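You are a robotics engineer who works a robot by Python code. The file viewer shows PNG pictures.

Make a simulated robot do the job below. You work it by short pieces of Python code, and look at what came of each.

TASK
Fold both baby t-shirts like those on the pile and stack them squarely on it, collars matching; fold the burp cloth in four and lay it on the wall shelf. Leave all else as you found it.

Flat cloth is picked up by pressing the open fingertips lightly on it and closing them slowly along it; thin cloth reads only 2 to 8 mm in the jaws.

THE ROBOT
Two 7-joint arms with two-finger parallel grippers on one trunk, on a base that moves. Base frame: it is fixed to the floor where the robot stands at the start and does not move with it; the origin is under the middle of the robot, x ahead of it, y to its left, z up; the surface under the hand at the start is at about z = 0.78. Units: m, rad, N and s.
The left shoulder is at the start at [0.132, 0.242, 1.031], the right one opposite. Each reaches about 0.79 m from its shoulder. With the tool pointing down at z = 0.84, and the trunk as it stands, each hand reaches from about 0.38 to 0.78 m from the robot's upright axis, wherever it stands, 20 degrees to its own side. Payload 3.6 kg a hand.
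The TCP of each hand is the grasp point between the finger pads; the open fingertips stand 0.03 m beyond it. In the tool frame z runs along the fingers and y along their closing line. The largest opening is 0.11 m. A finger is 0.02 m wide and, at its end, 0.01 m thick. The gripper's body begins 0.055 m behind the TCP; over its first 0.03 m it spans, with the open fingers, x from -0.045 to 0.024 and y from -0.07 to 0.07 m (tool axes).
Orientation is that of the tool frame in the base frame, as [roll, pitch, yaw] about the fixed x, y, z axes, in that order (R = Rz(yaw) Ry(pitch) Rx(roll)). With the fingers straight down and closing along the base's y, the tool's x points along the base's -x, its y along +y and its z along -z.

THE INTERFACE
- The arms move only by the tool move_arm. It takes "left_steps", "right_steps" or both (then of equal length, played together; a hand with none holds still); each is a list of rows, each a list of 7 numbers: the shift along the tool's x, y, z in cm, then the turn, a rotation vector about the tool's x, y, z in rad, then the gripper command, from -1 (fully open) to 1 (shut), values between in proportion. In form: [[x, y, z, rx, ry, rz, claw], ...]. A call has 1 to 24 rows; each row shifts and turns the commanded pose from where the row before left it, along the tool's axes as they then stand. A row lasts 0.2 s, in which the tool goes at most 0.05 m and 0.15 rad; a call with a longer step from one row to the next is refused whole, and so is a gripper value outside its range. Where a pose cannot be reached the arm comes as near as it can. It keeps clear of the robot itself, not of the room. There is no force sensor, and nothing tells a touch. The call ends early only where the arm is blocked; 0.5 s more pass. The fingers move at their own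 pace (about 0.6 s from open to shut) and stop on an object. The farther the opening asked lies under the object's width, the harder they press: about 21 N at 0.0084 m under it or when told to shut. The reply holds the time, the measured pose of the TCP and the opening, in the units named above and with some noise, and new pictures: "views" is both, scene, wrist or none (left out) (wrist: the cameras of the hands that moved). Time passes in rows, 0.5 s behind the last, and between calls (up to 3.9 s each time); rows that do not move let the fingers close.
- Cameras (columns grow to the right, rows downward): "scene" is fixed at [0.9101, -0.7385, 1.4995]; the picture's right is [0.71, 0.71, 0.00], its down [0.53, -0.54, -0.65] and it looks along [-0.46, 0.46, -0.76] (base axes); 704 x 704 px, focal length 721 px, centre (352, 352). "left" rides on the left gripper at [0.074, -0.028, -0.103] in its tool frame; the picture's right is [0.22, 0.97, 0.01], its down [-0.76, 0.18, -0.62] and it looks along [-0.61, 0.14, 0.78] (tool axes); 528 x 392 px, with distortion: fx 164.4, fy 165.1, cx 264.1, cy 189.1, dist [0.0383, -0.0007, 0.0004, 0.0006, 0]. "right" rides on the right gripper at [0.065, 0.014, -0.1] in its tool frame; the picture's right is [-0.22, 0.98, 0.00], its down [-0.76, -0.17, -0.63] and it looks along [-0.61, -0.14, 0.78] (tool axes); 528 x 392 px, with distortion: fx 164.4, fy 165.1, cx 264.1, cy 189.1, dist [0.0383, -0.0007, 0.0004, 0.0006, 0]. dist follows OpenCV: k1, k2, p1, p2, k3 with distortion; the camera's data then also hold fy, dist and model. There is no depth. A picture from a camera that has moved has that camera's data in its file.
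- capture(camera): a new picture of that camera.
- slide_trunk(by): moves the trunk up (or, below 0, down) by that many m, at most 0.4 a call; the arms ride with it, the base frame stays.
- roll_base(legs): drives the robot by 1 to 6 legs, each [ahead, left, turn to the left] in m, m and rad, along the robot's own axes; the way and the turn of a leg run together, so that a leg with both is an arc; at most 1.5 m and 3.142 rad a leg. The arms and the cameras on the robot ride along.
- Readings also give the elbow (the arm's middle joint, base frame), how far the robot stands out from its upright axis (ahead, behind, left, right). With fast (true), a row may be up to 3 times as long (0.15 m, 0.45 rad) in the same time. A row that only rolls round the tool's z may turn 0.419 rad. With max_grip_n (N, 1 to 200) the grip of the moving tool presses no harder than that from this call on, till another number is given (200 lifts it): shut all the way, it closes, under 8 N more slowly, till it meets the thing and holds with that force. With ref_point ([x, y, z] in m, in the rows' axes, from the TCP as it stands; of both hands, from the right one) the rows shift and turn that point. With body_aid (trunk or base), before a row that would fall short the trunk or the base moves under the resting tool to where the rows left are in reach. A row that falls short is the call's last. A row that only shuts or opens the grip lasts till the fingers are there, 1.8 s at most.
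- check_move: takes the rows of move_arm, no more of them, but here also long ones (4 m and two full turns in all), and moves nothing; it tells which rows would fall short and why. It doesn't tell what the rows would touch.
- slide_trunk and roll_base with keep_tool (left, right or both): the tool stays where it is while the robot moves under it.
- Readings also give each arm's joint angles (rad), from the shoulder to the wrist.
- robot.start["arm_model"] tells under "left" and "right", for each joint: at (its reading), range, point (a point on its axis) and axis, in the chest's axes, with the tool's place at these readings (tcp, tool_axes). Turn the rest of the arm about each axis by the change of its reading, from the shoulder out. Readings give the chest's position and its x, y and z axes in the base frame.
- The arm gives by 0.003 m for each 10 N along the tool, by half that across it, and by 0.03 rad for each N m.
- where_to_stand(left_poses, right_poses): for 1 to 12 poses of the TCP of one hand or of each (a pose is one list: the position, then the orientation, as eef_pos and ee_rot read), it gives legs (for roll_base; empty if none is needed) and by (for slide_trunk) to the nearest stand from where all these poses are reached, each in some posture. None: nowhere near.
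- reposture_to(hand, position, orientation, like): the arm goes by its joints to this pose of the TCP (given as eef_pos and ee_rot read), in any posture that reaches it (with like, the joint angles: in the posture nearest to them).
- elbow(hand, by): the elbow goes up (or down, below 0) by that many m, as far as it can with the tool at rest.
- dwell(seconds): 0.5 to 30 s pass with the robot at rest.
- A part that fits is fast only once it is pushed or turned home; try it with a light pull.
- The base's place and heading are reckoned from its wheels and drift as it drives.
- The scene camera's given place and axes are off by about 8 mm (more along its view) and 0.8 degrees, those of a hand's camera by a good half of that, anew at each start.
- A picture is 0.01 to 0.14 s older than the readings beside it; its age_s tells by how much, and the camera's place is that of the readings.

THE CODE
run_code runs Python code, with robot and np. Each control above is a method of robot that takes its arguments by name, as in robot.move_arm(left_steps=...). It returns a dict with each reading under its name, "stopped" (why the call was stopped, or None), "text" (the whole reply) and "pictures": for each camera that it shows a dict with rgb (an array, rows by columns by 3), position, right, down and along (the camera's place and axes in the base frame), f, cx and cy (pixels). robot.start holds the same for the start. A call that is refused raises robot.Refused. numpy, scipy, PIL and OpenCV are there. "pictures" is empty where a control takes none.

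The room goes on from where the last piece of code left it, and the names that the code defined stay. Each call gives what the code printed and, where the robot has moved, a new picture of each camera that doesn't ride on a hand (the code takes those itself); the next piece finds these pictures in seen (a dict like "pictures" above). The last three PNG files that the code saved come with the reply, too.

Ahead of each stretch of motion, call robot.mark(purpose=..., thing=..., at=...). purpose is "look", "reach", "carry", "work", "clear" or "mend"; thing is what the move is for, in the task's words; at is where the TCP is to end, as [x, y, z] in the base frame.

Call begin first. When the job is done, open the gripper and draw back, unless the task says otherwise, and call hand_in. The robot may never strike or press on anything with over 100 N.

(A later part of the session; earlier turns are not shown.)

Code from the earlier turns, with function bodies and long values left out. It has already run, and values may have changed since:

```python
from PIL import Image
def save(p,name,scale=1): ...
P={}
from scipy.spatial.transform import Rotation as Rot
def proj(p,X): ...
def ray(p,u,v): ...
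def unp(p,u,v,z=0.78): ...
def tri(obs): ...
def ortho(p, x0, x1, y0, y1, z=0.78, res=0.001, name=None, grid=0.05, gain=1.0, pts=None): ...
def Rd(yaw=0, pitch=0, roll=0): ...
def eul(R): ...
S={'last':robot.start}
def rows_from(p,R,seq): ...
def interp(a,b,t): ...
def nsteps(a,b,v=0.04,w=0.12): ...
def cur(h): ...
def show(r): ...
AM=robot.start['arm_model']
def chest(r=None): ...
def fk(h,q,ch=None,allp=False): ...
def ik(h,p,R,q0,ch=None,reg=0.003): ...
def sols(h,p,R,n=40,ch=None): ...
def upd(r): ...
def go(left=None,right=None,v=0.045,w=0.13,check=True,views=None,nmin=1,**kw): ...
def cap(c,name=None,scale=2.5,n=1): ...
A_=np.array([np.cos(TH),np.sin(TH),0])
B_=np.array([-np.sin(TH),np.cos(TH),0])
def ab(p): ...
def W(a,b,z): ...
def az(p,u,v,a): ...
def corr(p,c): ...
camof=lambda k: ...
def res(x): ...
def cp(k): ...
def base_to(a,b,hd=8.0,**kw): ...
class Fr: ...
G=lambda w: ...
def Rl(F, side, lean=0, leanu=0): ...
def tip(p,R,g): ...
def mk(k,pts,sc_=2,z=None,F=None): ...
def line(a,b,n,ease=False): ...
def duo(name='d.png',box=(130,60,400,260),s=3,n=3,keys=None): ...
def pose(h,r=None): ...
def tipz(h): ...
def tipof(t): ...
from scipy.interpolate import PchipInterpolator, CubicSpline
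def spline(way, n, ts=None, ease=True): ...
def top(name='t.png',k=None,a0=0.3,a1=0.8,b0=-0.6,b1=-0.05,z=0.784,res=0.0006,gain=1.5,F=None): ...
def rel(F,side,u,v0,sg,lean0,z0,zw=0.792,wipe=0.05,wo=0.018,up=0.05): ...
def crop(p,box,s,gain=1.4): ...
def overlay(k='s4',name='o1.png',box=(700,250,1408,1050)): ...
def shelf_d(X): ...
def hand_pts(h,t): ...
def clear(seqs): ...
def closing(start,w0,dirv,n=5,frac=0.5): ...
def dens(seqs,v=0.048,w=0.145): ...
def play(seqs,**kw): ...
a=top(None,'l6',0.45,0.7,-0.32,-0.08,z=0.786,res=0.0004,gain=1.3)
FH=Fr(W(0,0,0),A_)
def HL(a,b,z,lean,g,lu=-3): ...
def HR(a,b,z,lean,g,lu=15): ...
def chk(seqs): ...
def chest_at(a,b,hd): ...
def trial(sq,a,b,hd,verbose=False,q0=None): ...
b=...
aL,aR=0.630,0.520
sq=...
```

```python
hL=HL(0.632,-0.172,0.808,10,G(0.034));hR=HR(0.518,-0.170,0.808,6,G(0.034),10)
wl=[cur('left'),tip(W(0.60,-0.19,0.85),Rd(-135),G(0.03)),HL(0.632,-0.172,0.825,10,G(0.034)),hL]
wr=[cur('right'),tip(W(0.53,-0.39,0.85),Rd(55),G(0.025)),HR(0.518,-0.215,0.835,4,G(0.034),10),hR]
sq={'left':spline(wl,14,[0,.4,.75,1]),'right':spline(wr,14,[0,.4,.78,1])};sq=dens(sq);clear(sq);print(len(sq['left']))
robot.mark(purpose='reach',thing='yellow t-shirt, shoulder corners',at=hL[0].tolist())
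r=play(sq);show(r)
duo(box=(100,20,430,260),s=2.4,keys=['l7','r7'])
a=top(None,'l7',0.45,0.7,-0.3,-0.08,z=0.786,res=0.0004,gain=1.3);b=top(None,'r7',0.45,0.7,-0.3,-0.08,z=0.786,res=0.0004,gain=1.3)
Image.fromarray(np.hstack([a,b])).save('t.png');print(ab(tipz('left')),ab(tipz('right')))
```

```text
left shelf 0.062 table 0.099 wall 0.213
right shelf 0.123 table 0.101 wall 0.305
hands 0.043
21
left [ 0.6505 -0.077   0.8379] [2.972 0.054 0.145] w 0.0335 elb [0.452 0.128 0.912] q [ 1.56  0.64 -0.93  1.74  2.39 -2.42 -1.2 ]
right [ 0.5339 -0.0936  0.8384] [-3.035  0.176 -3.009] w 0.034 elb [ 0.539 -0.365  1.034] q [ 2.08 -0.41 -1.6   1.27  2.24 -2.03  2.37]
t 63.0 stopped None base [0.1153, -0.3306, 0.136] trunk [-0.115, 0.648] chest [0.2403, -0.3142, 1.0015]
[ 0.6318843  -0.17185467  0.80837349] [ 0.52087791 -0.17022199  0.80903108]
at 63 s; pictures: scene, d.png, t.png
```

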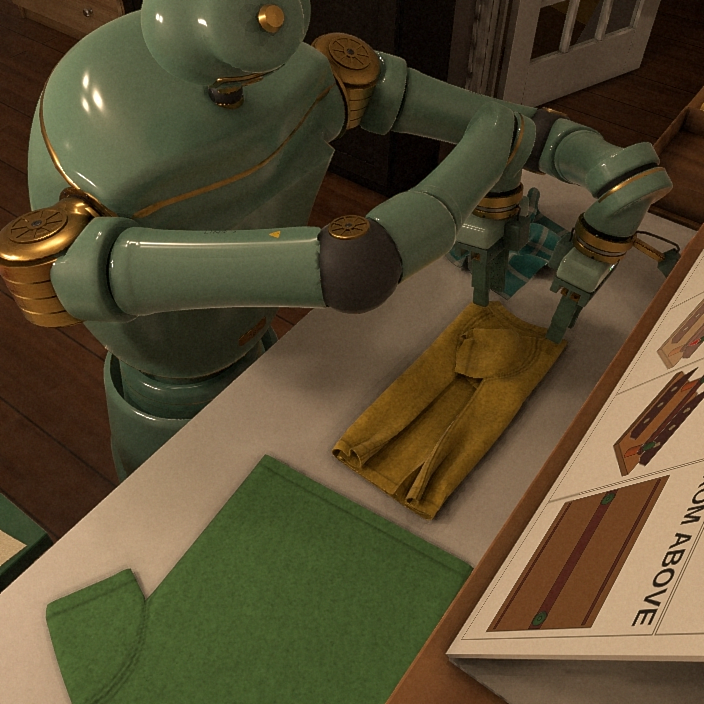

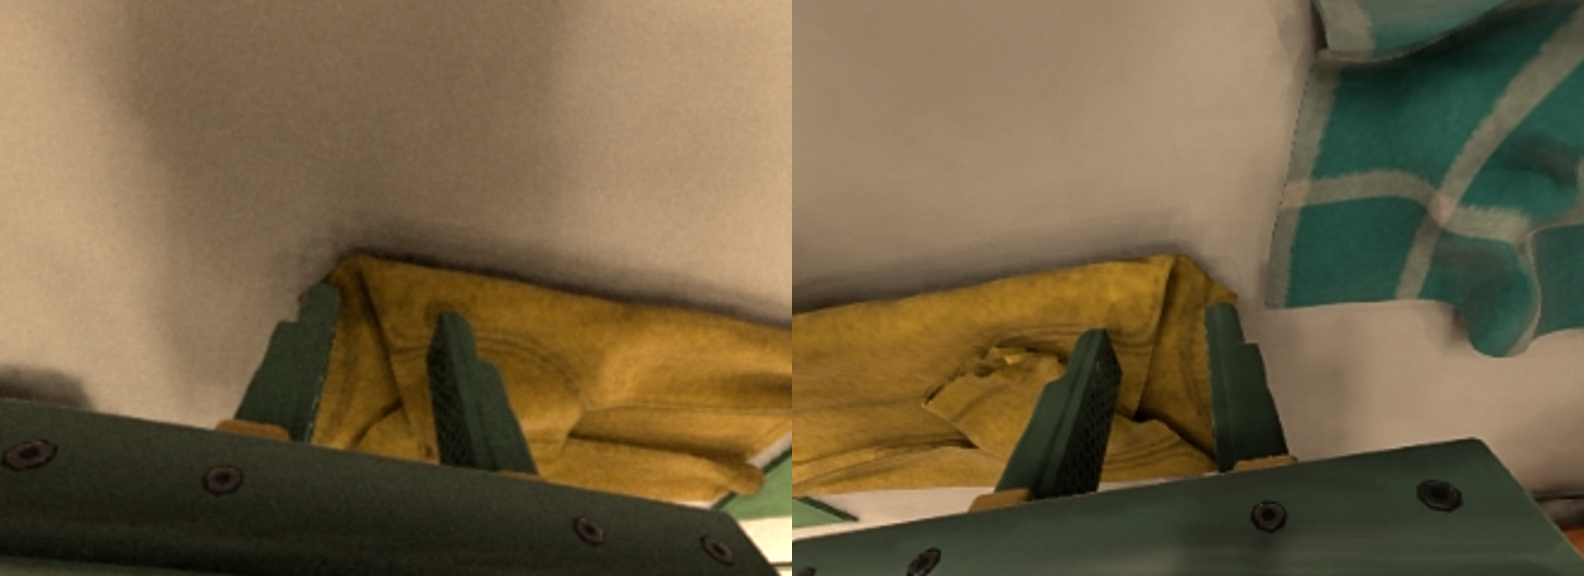

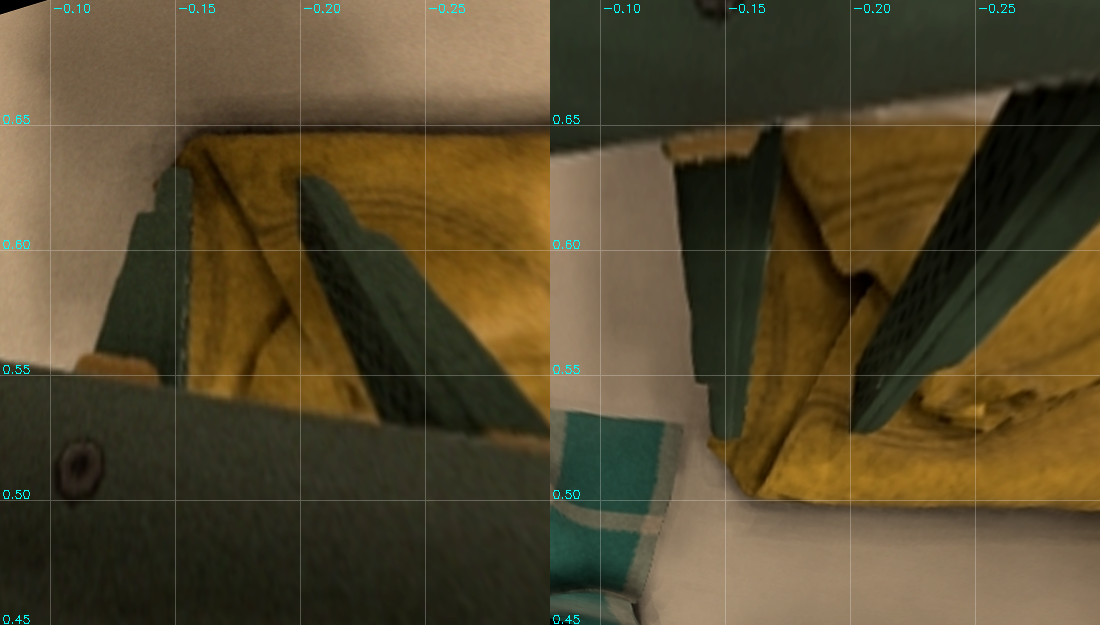

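```python
gL=HL(0.632,-0.173,0.7805,10,G(0.034));gR=HR(0.515,-0.175,0.7805,5,G(0.034),8)
robot.mark(purpose='work',thing='yellow t-shirt, fold in half',at=W(0.63,-0.48,0.83).tolist())
sL=line(cur('left'),gL,4,True)+closing(gL,0.034,-B_,n=6,frac=0.35);sR=line(cur('right'),gR,4,True)+closing(gR,0.034,-B_,n=6,frac=0.35)
sL+=line(sL[-1],HL(0.632,-0.20,0.83,8,1),3);sR+=line(sR[-1],HR(0.515,-0.202,0.83,4,1,10),3)
sq={'left':sL,'right':sR};clear(sq);r=play(sq);show(r)
duo()
```

```text
left shelf 0.058 table 0.072 wall 0.212
right shelf 0.221 table 0.076 wall 0.399
hands 0.042
left [ 0.6544 -0.1054  0.86  ] [2.997 0.051 0.138] w 0.0022 elb [0.472 0.111 0.932] q [ 1.65  0.57 -1.    1.72  2.44 -2.45 -1.11]
right [ 0.533  -0.1272  0.8591] [-3.074  0.176 -3.006] w 0.0073 elb [ 0.561 -0.402  1.05 ] q [ 2.13 -0.27 -1.57  1.48  2.26 -2.01  2.42]
t 71.5 stopped None base [0.1153, -0.3306, 0.136] trunk [-0.115, 0.648] chest [0.2407, -0.314, 1.0013]
at 72 s; pictures: scene, d.png
```

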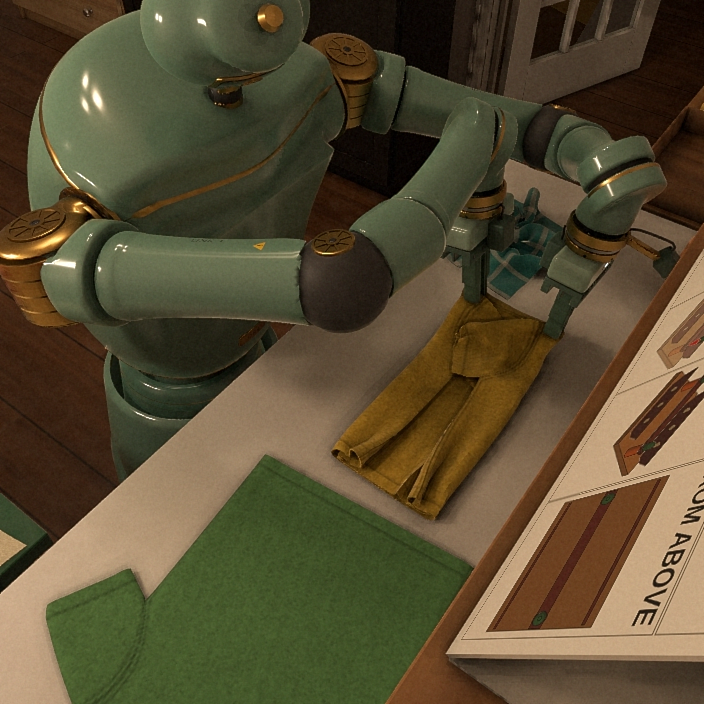

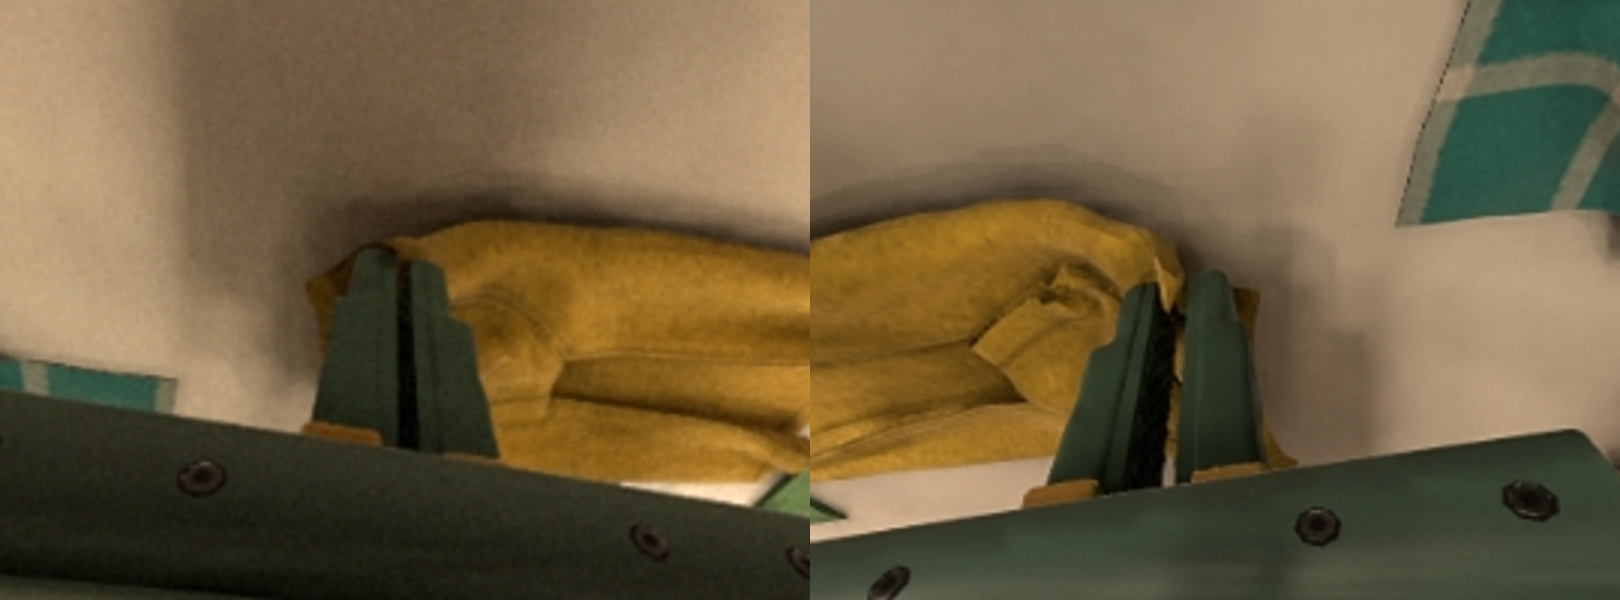

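```python
wl=[cur('left'),HL(0.631,-0.255,0.888,3,1,0),HL(0.629,-0.33,0.905,-3,1,3),HL(0.627,-0.405,0.885,-9,1,6),HL(0.625,-0.452,0.83,-13,1,8)]
wr=[cur('right'),HR(0.514,-0.257,0.888,0,1,12),HR(0.512,-0.33,0.905,-8,1),HR(0.510,-0.405,0.885,-16,1),HR(0.509,-0.452,0.83,-22,1)]
sq={'left':spline(wl,13),'right':spline(wr,13)};clear(sq);r=play(sq);show(r)
duo(box=(100,20,430,260),s=2.4,keys=['l8','r8']);top();
```

```text
left shelf 0.043 table 0.111 wall 0.214
right shelf 0.221 table 0.096 wall 0.405
hands 0.034
left [ 0.6774 -0.3692  0.8588] [-2.915 -0.138  0.134] w 0.0022 elb [ 0.527 -0.159  1.006] q [ 1.96 -0.32 -1.42  1.02  2.24 -2.42 -0.91]
right [ 0.5625 -0.3897  0.857 ] [ 2.758  0.264 -2.998] w 0.007 elb [ 0.532 -0.745  0.949] q [ 1.67  0.88 -1.14  2.47  1.93 -1.74  2.02]
t 74.6 stopped None base [0.1153, -0.3306, 0.136] trunk [-0.115, 0.648] chest [0.2402, -0.3146, 1.0019]
at 75 s; pictures: scene, d.png, t.png
```

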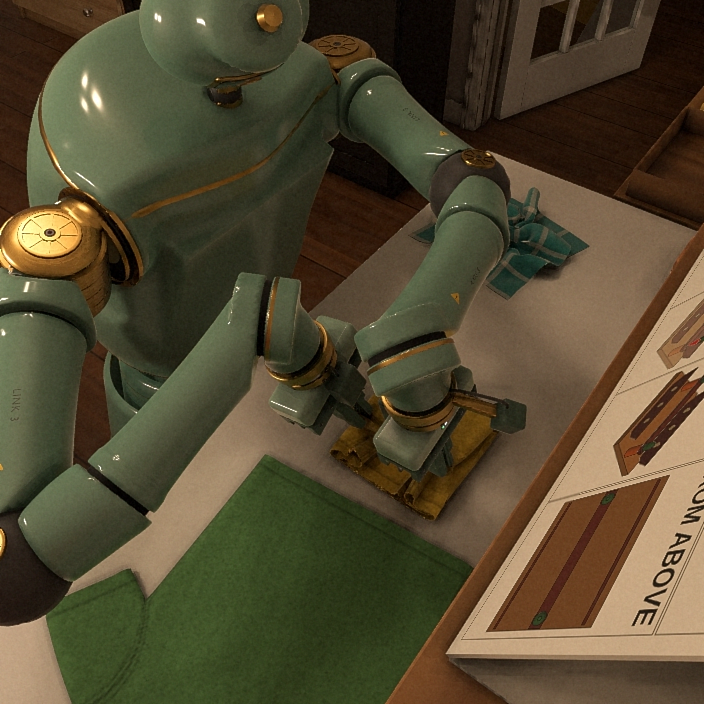

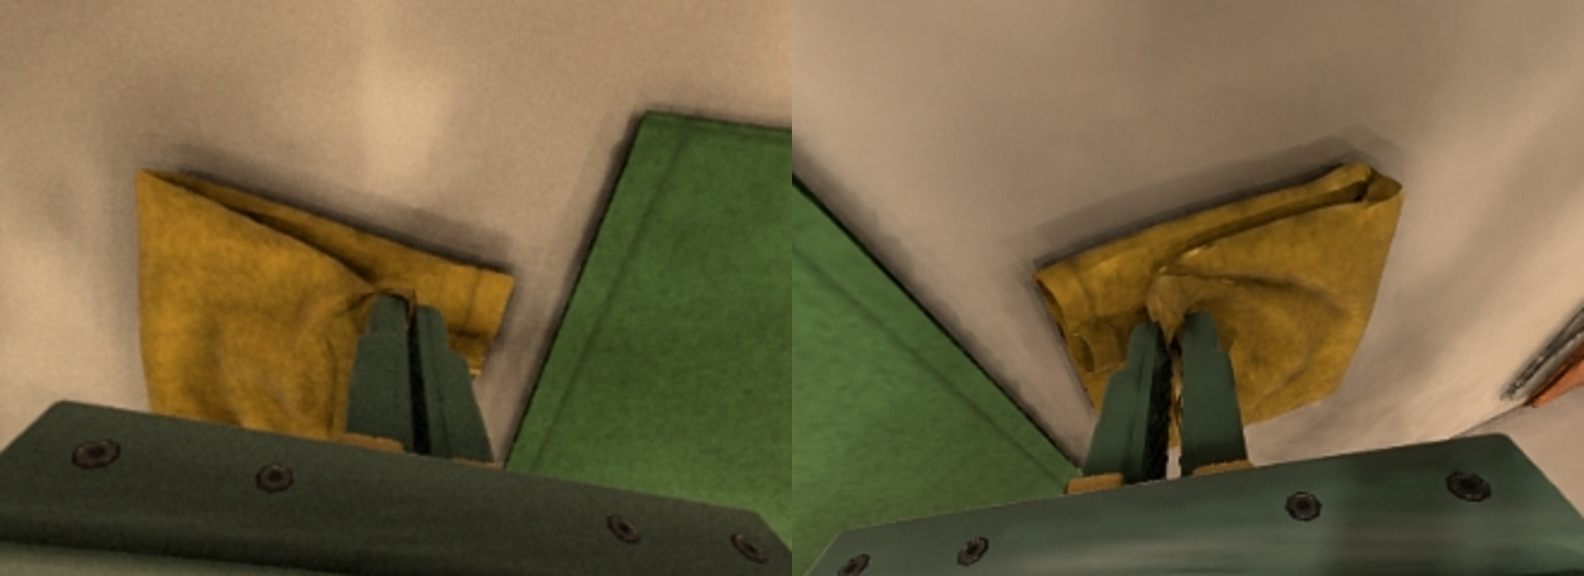

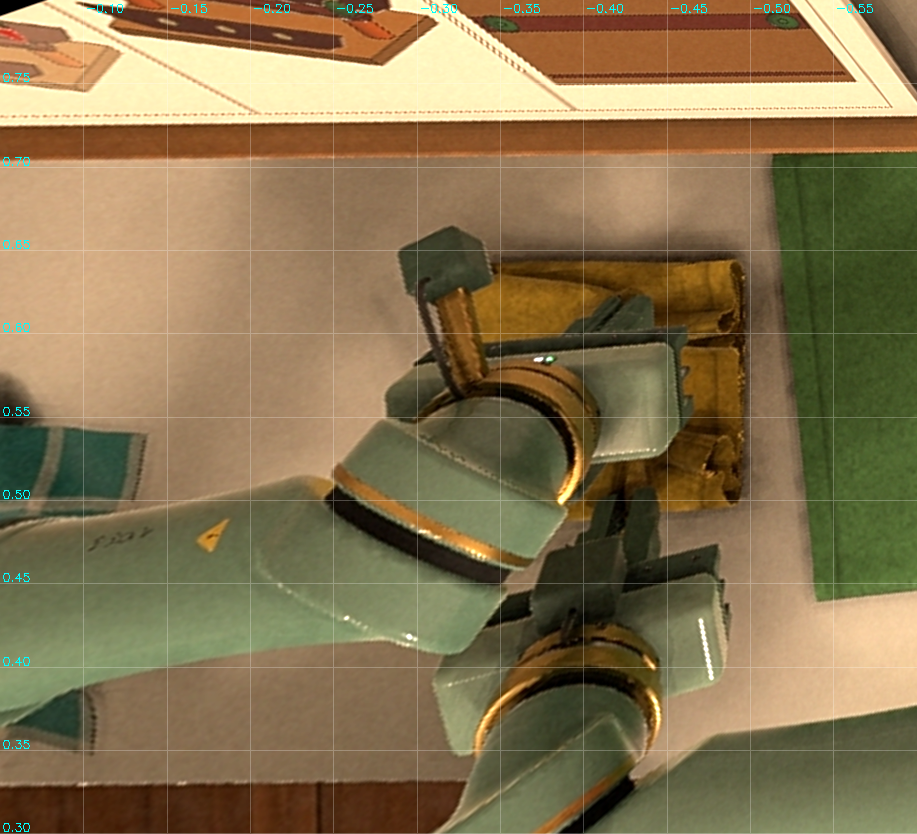

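```python
a=top(None,'l8',0.45,0.7,-0.55,-0.27,z=0.79,res=0.0004,gain=1.3);b=top(None,'r8',0.45,0.7,-0.55,-0.27,z=0.79,res=0.0004,gain=1.3)
Image.fromarray(np.hstack([a,b])).save('t.png');print(ab(tipz('left')),ab(tipz('right')))
```

```text
[ 0.62348412 -0.4531658   0.82984479] [ 0.51000485 -0.452936    0.83014406]
at 75 s; pictures: t.png
```

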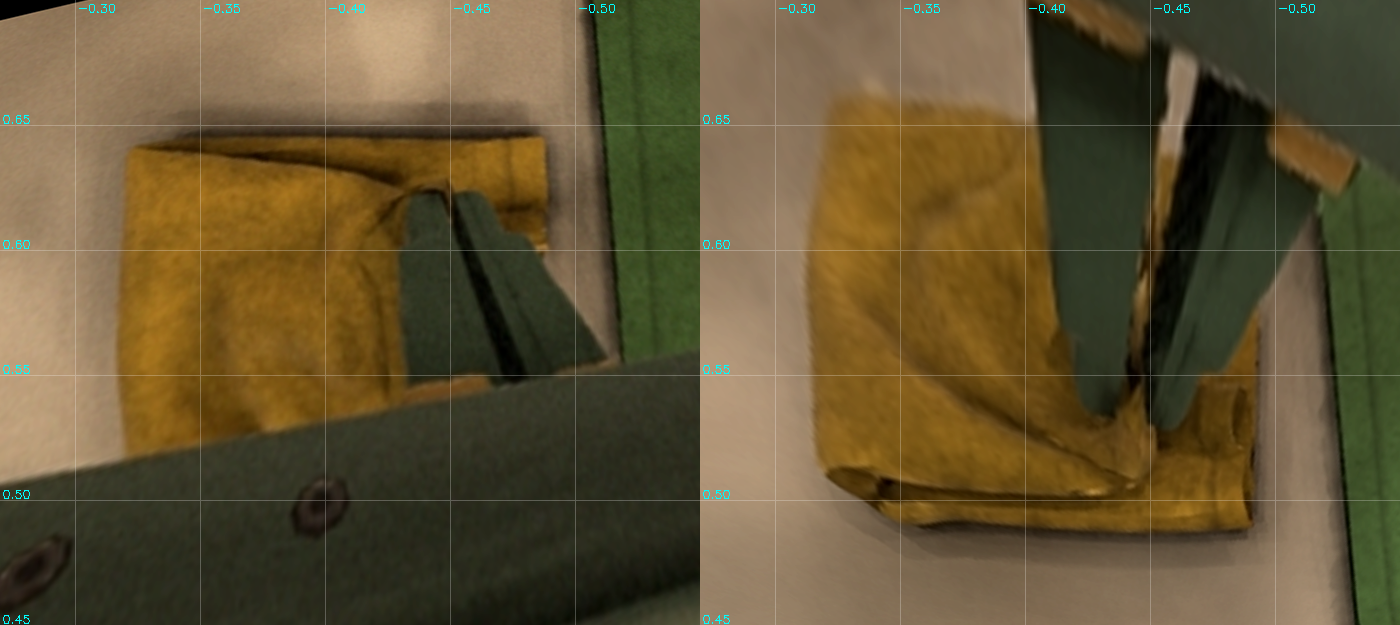

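```python
def both(wl,wr): return {'left':wl,'right':wr}
zz=0.802
sL=line(cur('left'),HL(0.628,-0.468,zz,-13,1,8),3,True)+[HL(0.628,-0.473,zz,-13,G(0.012),8),HL(0.628,-0.480,zz,-12,G(0.022),8),HL(0.628,-0.492,zz+.002,-9,G(0.024),8),HL(0.628,-0.502,zz+0.008,-6,G(0.024),8),HL(0.628,-0.505,zz+0.025,-5,G(0.03),8),HL(0.628,-0.495,zz+0.04,-6,G(0.045),8)]
sR=line(cur('right'),HR(0.509,-0.468,zz,-24,1,14),3,True)+[HR(0.509,-0.473,zz,-22,G(0.016),14),HR(0.509,-0.480,zz,-20,G(0.024),14),HR(0.509,-0.492,zz+.002,-17,G(0.026),14),HR(0.509,-0.502,zz+0.008,-14,G(0.026),14),HR(0.509,-0.505,zz+0.025,-12,G(0.03),14),HR(0.509,-0.495,zz+0.04,-12,G(0.045),14)]
sq=both(sL,sR);clear(sq);r=play(sq);show(r)
duo(box=(100,20,430,260),s=2.4,keys=['l9','r9'])
a=top(None,'l9',0.45,0.7,-0.55,-0.27,z=0.795,res=0.0004,gain=1.3);b=top(None,'r9',0.45,0.7,-0.55,-0.27,z=0.795,res=0.0004,gain=1.3)
Image.fromarray(np.hstack([a,b])).save('t.png');print(ab(tipz('left')),ab(tipz('right')))
```

```text
left shelf 0.094 table 0.083 wall 0.242
right shelf 0.24 table 0.065 wall 0.409
hands 0.033
CHECK left hand would fall short: row 5 (row 5: joint 2 at its end (1 is at the shoulder); short by 0.005 m and 0.017 rad; another posture of the arm reaches the last pose; with body_aid the robot looks for a place from which the rows are in reach)
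Traceback (most recent call last):
  File "code40", line 6, in <module>
    sq=both(sL,sR);clear(sq);r=play(sq);show(r)
                               ~~~~^^^^
  File "code32", line 9, in play
    def play(seqs,**kw): return _play2(dens(seqs),**kw)
                                ~~~~~~^^^^^^^^^^^^^^^^^
  File "code19", line 9, in play
    r=_play(seqs,**kw)
  File "code9", line 14, in play
    if not dry: raise RuntimeError('not in reach')
                ^^^^^^^^^^^^^^^^^^^^^^^^^^^^^^^^^^
RuntimeError: not in reach
at 75 s; pictures: scene
```

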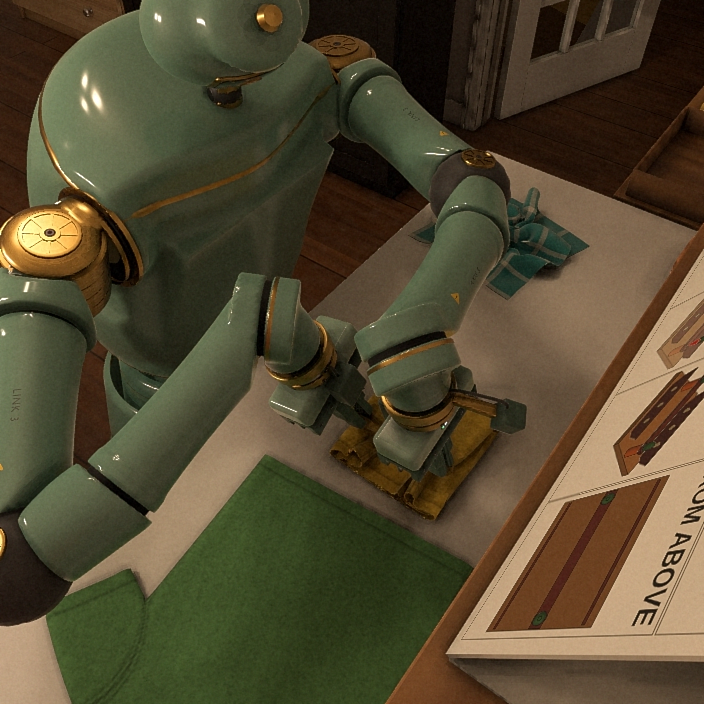

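```python
sL=line(cur('left'),HL(0.628,-0.468,zz,-12,1,9),3,True)+[HL(0.628,-0.473,zz,-10.5,G(0.012),9),HL(0.628,-0.480,zz,-8.5,G(0.022),9),HL(0.628,-0.492,zz+.002,-5,G(0.024),9),HL(0.628,-0.502,zz+0.008,-2,G(0.024),9),HL(0.628,-0.505,zz+0.025,-1,G(0.03),9),HL(0.628,-0.495,zz+0.04,-4,G(0.045),9)]
sq=both(sL,sR);clear(sq);r=play(sq);show(r)
duo(box=(100,20,430,260),s=2.4,keys=['l9','r9'])
a=top(None,'l9',0.45,0.7,-0.55,-0.27,z=0.795,res=0.0004,gain=1.3);b=top(None,'r9',0.45,0.7,-0.55,-0.27,z=0.795,res=0.0004,gain=1.3)
Image.fromarray(np.hstack([a,b])).save('t.png');print(ab(tipz('left')),ab(tipz('right')))
```

```text
left shelf 0.095 table 0.084 wall 0.245
right shelf 0.24 table 0.065 wall 0.409
hands 0.033
left [ 0.6871 -0.406   0.8711] [-3.072 -0.155  0.143] w 0.0454 elb [ 0.522 -0.175  1.001] q [ 1.93 -0.38 -1.29  0.94  2.06 -2.29 -1.03]
right [ 0.5665 -0.4266  0.8701] [ 2.932  0.239 -3.004] w 0.0446 elb [ 0.53  -0.753  0.983] q [ 1.83  0.92 -1.22  2.46  2.13 -1.91  2.11]
t 76.8 stopped None base [0.1153, -0.3306, 0.136] trunk [-0.115, 0.648] chest [0.2402, -0.3149, 1.0016]
[ 0.62852204 -0.495573    0.8415314 ] [ 0.50857481 -0.49506222  0.84159061]
at 77 s; pictures: scene, d.png, t.png
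```

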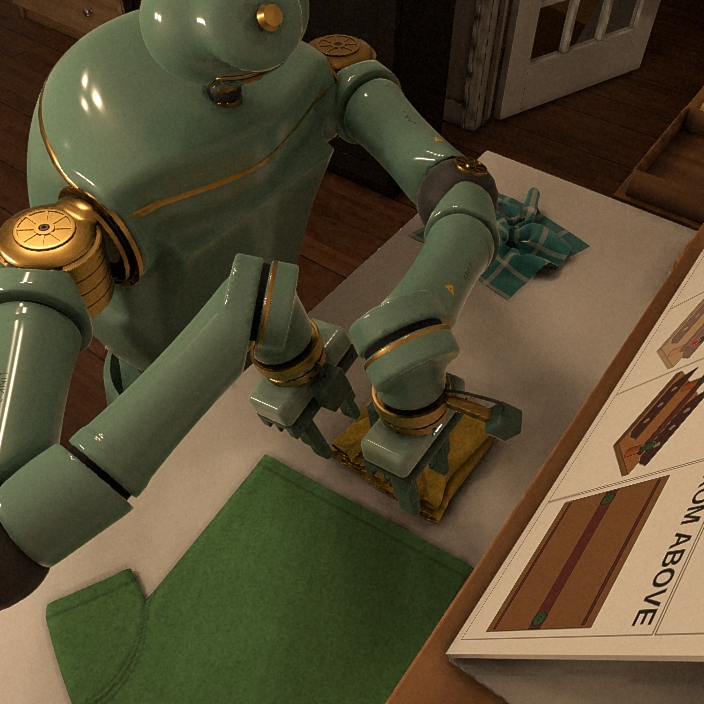

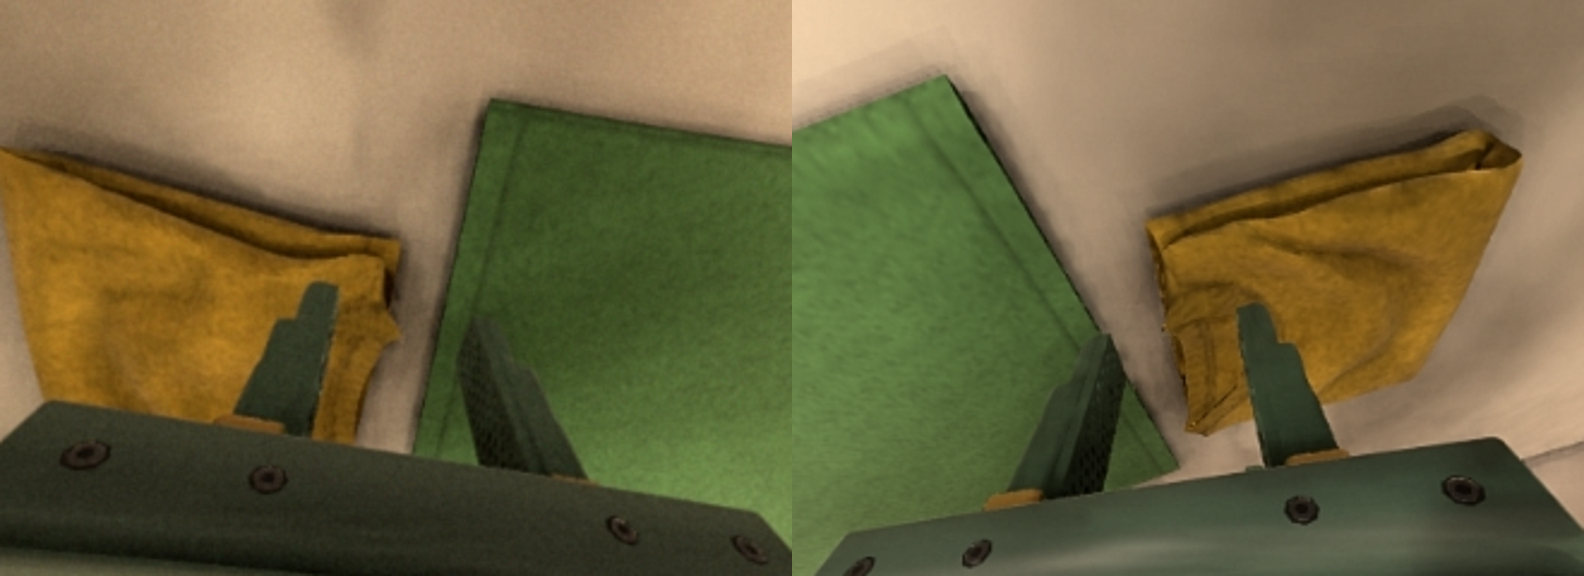

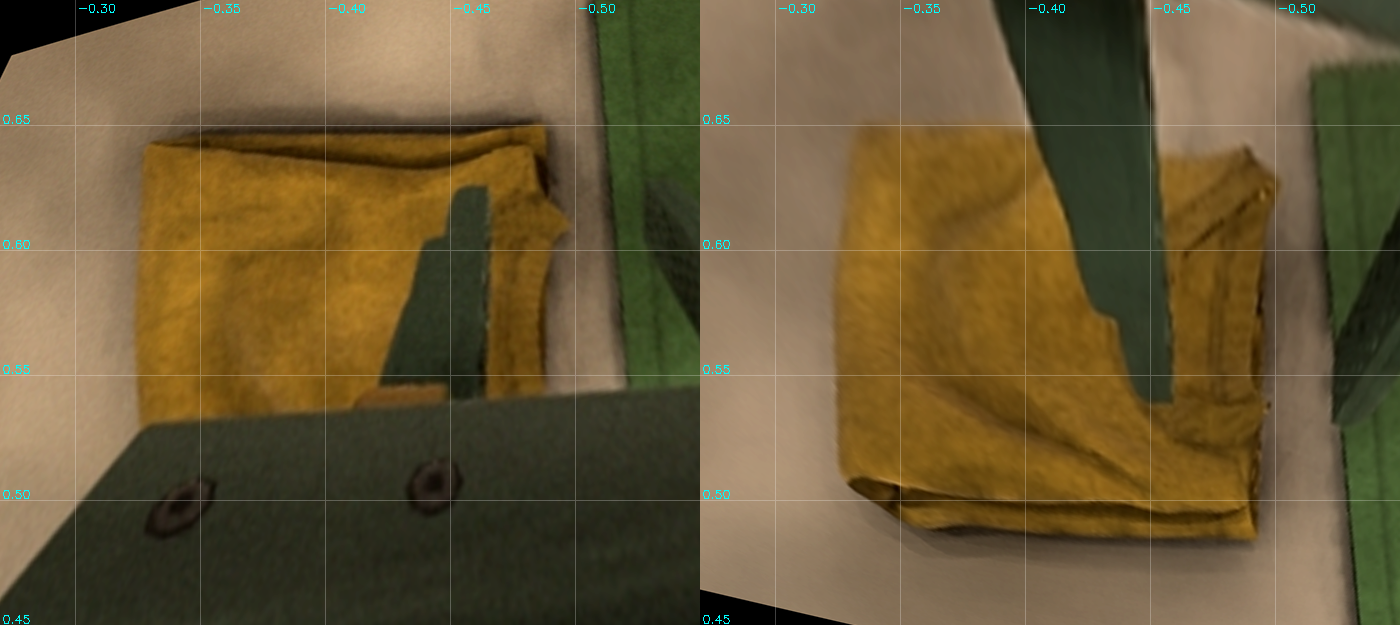

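```python
gL=HL(0.632,-0.469,0.7825,-11.5,G(0.05),9);gR=HR(0.507,-0.474,0.7825,-14,G(0.05),10)
robot.mark(purpose='reach',thing='folded yellow t-shirt',at=gL[0].tolist())
hL=HL(0.632,-0.470,0.815,-11,G(0.05),9);hR=HR(0.507,-0.475,0.815,-14,G(0.05),11)
dirc=B_+np.array([0,0,0.2])
sL=line(cur('left'),hL,2)+line(hL,gL,3,True)+closing(gL,0.05,dirc,n=8,frac=0.3);sR=line(cur('right'),hR,2)+line(hR,gR,3,True)+closing(gR,0.05,dirc,n=8,frac=0.3)
sq=both(sL,sR);clear(sq);r=play(sq,press=('left','right'));print(ab(tipz('left')),ab(tipz('right')),r['left_grip_width'],r['right_grip_width'])
robot.mark(purpose='carry',thing='folded yellow t-shirt',at=W(0.86,0.13,0.86).tolist())
sq=both(line(cur('left'),HL(0.632,-0.44,0.845,-8,1,6),4),line(cur('right'),HR(0.507,-0.444,0.845,-10,1,10),4));r=play(sq);show(r)
duo(box=(100,20,430,260),s=2.4)
P['sx']=cap('scene',n=3);Image.fromarray(crop(P['sx'],(280,340,560,560),4,1.6)).save('c.png')
```

```text
left shelf 0.104 table 0.065 wall 0.241
right shelf 0.235 table 0.064 wall 0.41
hands 0.023
[ 0.63123187 -0.45362316  0.78717237] [ 0.50706307 -0.45850001  0.78802128] 0.0097 0.007
left [ 0.6848 -0.3516  0.8746] [-2.998 -0.101  0.136] w 0.0095 elb [ 0.533 -0.131  1.009] q [ 1.96 -0.23 -1.36  1.09  2.26 -2.4  -0.95]
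right [ 0.5601 -0.3746  0.8739] [ 2.969  0.174 -3.   ] w 0.0065 elb [ 0.571 -0.692  0.997] q [ 1.91  0.69 -1.29  2.35  2.2  -1.97  2.28]
t 81.8 stopped None base [0.1153, -0.3306, 0.136] trunk [-0.115, 0.648] chest [0.2403, -0.3144, 1.002]
at 82 s; pictures: scene, d.png, c.png
```

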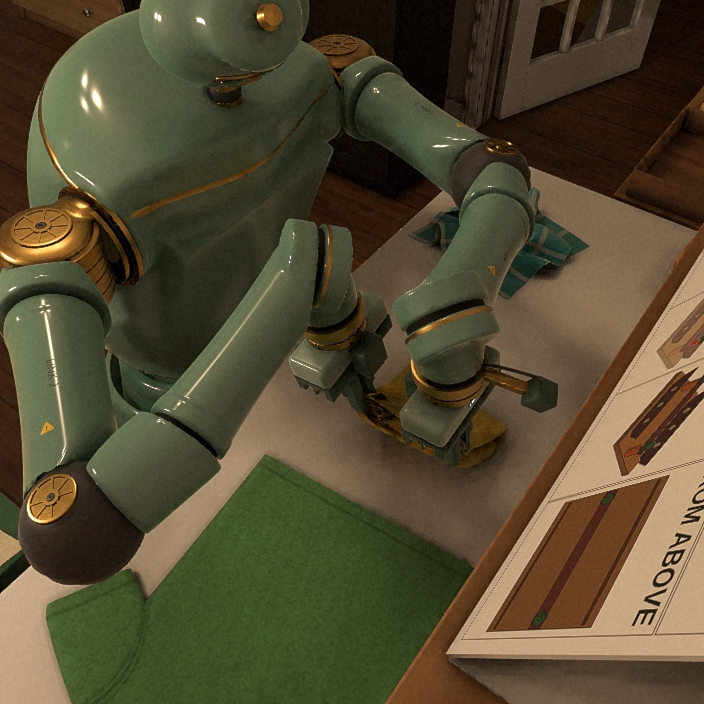

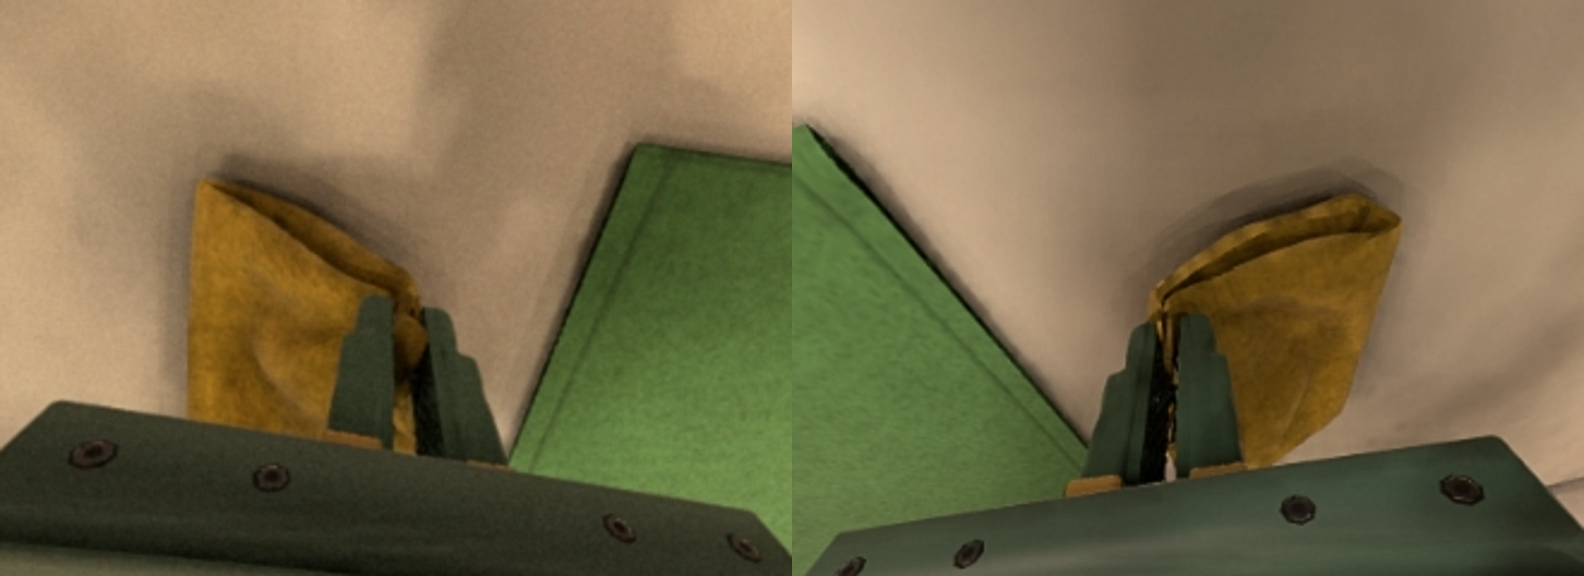

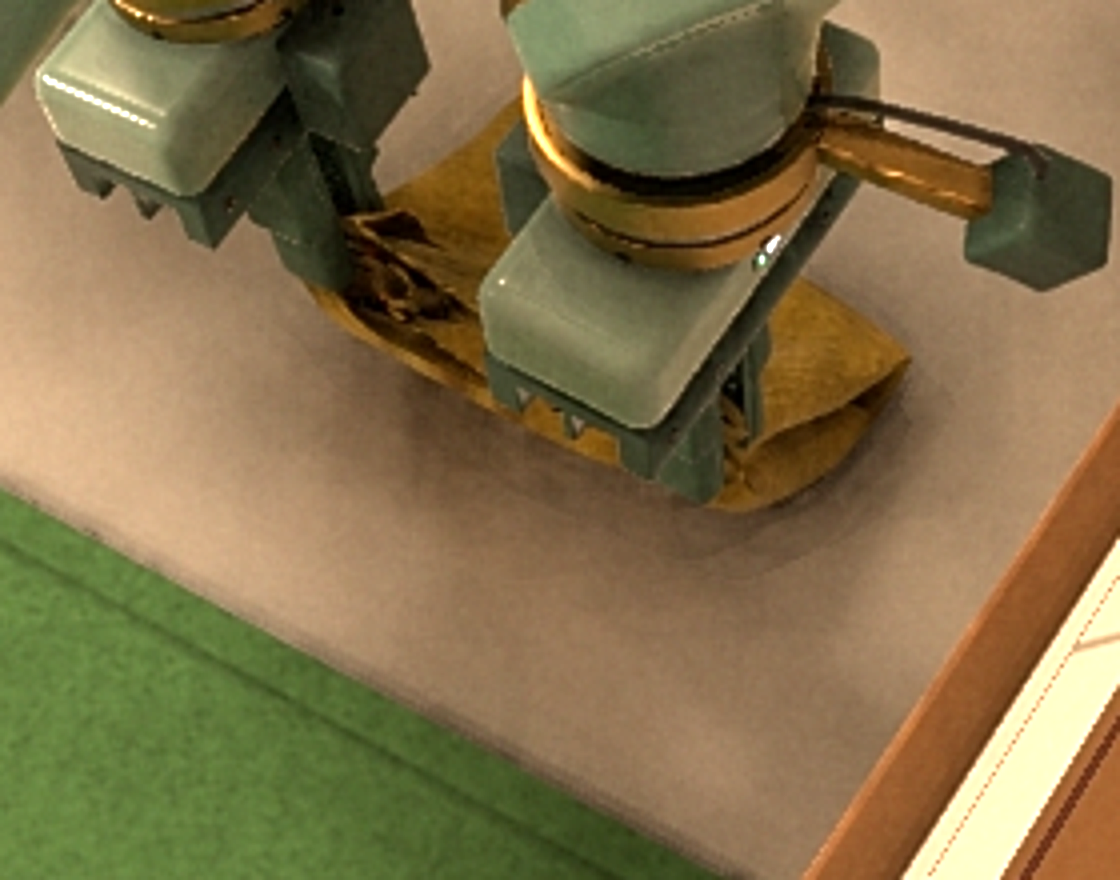

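```python
pk=dict(nr=(210+22.5,95+23.5),nl=(210+103,95+40.5),fr=(210+18.5,95+77),fl=(210+78,95+88.5),kr=(210+32,95+84.2),kl=(210+66,95+90.7))
for n,uv in pk.items(): print(n,ab(unp(cp('l2'),*uv,0.816)).round(3))
print(ab(tri([(cp('l1'),350/2.5,166/2.5),(cp('l2'),210+78,95+88.5)])[0]),ab(tri([(cp('r2'),1213/2.5,274/2.5),(cp('l2'),210+22.5,95+23.5)])[0]))
def pair(a,b,z,th,lean,luL,luR,g=1,d=0.125,gR=None):
    u=Rot.from_euler('z',th,degrees=True).apply(A_);F=Fr(W(a,b,0),u)
    return tip(F(d/2,0,z),Rl(F,-1,lean,luL),g),tip(F(-d/2,0,z),Rl(F,1,lean,luR),g if gR is None else gR)
def pairpath(keys,n,ts=None,ease=True):
    K=np.array(keys,float);ts=np.linspace(0,1,len(K)) if ts is None else np.array(ts);f=PchipInterpolator(ts,K);L=[];R=[]
    for i in range(n):
        t=(i+1)/n
        if ease:t=t-0.5*np.sin(2*np.pi*t)/(2*np.pi)
        l,r_=pair(*f(t));L.append(l);R.append(r_)
    return both(L,R)
keys=[(0.5695,-0.442,0.845,0,-9,6,10),(0.565,-0.385,0.92,5,-2,0,10),(0.57,-0.355,0.98,40,10,-8,10),(0.60,-0.345,1.0,90,25,-10,10)]
sq=pairpath(keys,20,[0,.25,.58,1]);sq=dens(sq);print(len(sq['left']));clear(sq);chk(sq)
```

```text
nr [ 0.708 -0.001  0.816]
nl [0.704 0.131 0.816]
fr [ 0.848 -0.002  0.816]
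fl [0.85  0.14  0.816]
kr [0.867 0.03  0.816]
kl [0.868 0.116 0.816]
[0.85704608 0.1433068  0.80995475] [ 0.71506949 -0.00247456  0.8074961 ]
25
left shelf 0.026 table 0.144 wall 0.225
right shelf 0.12 table 0.143 wall 0.322
hands 0.036
Traceback (most recent call last):
  File "code43", line 16, in <module>
    sq=pairpath(keys,20,[0,.25,.58,1]);sq=dens(sq);print(len(sq['left']));clear(sq);chk(sq)
                                                                                    ~~~^^^^
  File "code33", line 10, in chk
    print(robot.check_move(**rows)['text'])
          ~~~~~~~~~~~~~~~~^^^^^^^^
Refused: the rows must be a list of 1 to 24 entries
at 82 s; pictures: none, as the robot has not moved
```

```python
def resamp(seqs,v=0.04,w=0.135,ramp=True):
    # re-time a finely sampled path so that each row stays within the step limits
    hs=list(seqs);full={h:[cur(h)]+seqs[h] for h in hs};N=len(full[hs[0]])
    d=[max(max(np.linalg.norm(full[h][i+1][0]-full[h][i][0])/v,Rot.from_matrix(full[h][i][1].T@full[h][i+1][1]).magnitude()/w) for h in hs)+1e-6 for i in range(N-1)]
    s=np.r_[0,np.cumsum(d)];n=int(np.ceil(s[-1]+(1.0 if ramp else 0)))
    wts=np.ones(n)
    if ramp and n>2:wts[0]=wts[-1]=0.5
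    tt=np.cumsum(wts)/wts.sum()*s[-1];out={h:[] for h in hs}
    for t in tt:
        k=min(np.searchsorted(s,t,side='right')-1,N-2)
        for h in hs: out[h].append(interp(full[h][k],full[h][k+1],min(1,(t-s[k])/(s[k+1]-s[k]))))
    return out
sq=resamp(pairpath(keys,80,[0,.25,.58,1],ease=False));print(len(sq['left']));clear(sq);chk(sq)
```

```text
16
left shelf 0.027 table 0.149 wall 0.226
right shelf 0.12 table 0.148 wall 0.322
hands 0.038
every row is in reach
at 82 s; pictures: scene
```

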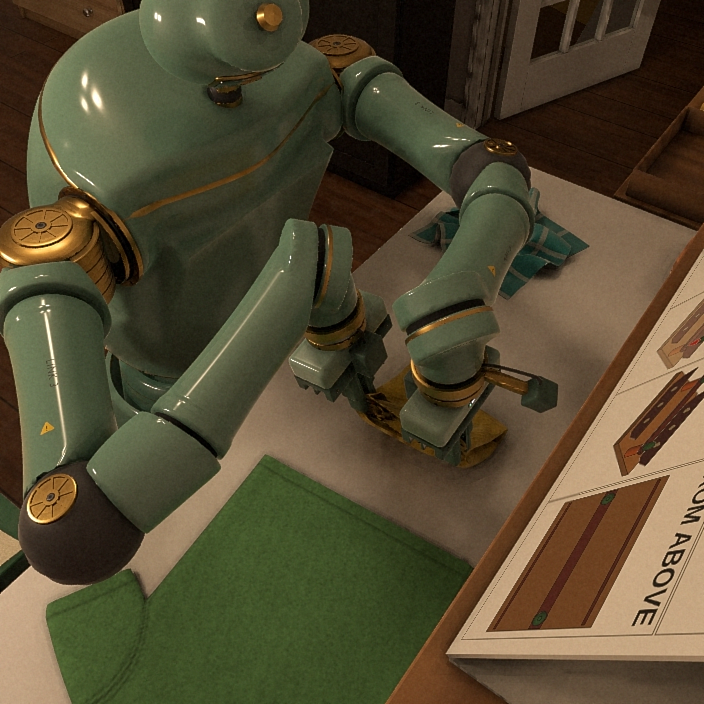

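```python
r=play(sq);show(r)
P['sx']=cap('scene',n=3);Image.fromarray(crop(P['sx'],(250,100,650,560),2.5,1.6)).save('c.png')
duo(box=(64,20,464,300),s=2)
```

```text
left [ 0.6183 -0.1935  1.0261] [2.7   0.178 1.712] w 0.0081 elb [0.451 0.096 1.133] q [ 2.44  0.55 -1.45  1.97  2.28 -1.86  0.54]
right [ 0.6387 -0.3268  1.0276] [-2.703  0.175 -1.433] w 0.0062 elb [ 0.591 -0.618  1.055] q [ 2.09  0.43 -1.04  1.95  2.39 -2.4   0.85]
t 85.4 stopped None base [0.1153, -0.3306, 0.136] trunk [-0.115, 0.648] chest [0.2404, -0.3143, 1.0016]
at 86 s; pictures: scene, c.png, d.png
```

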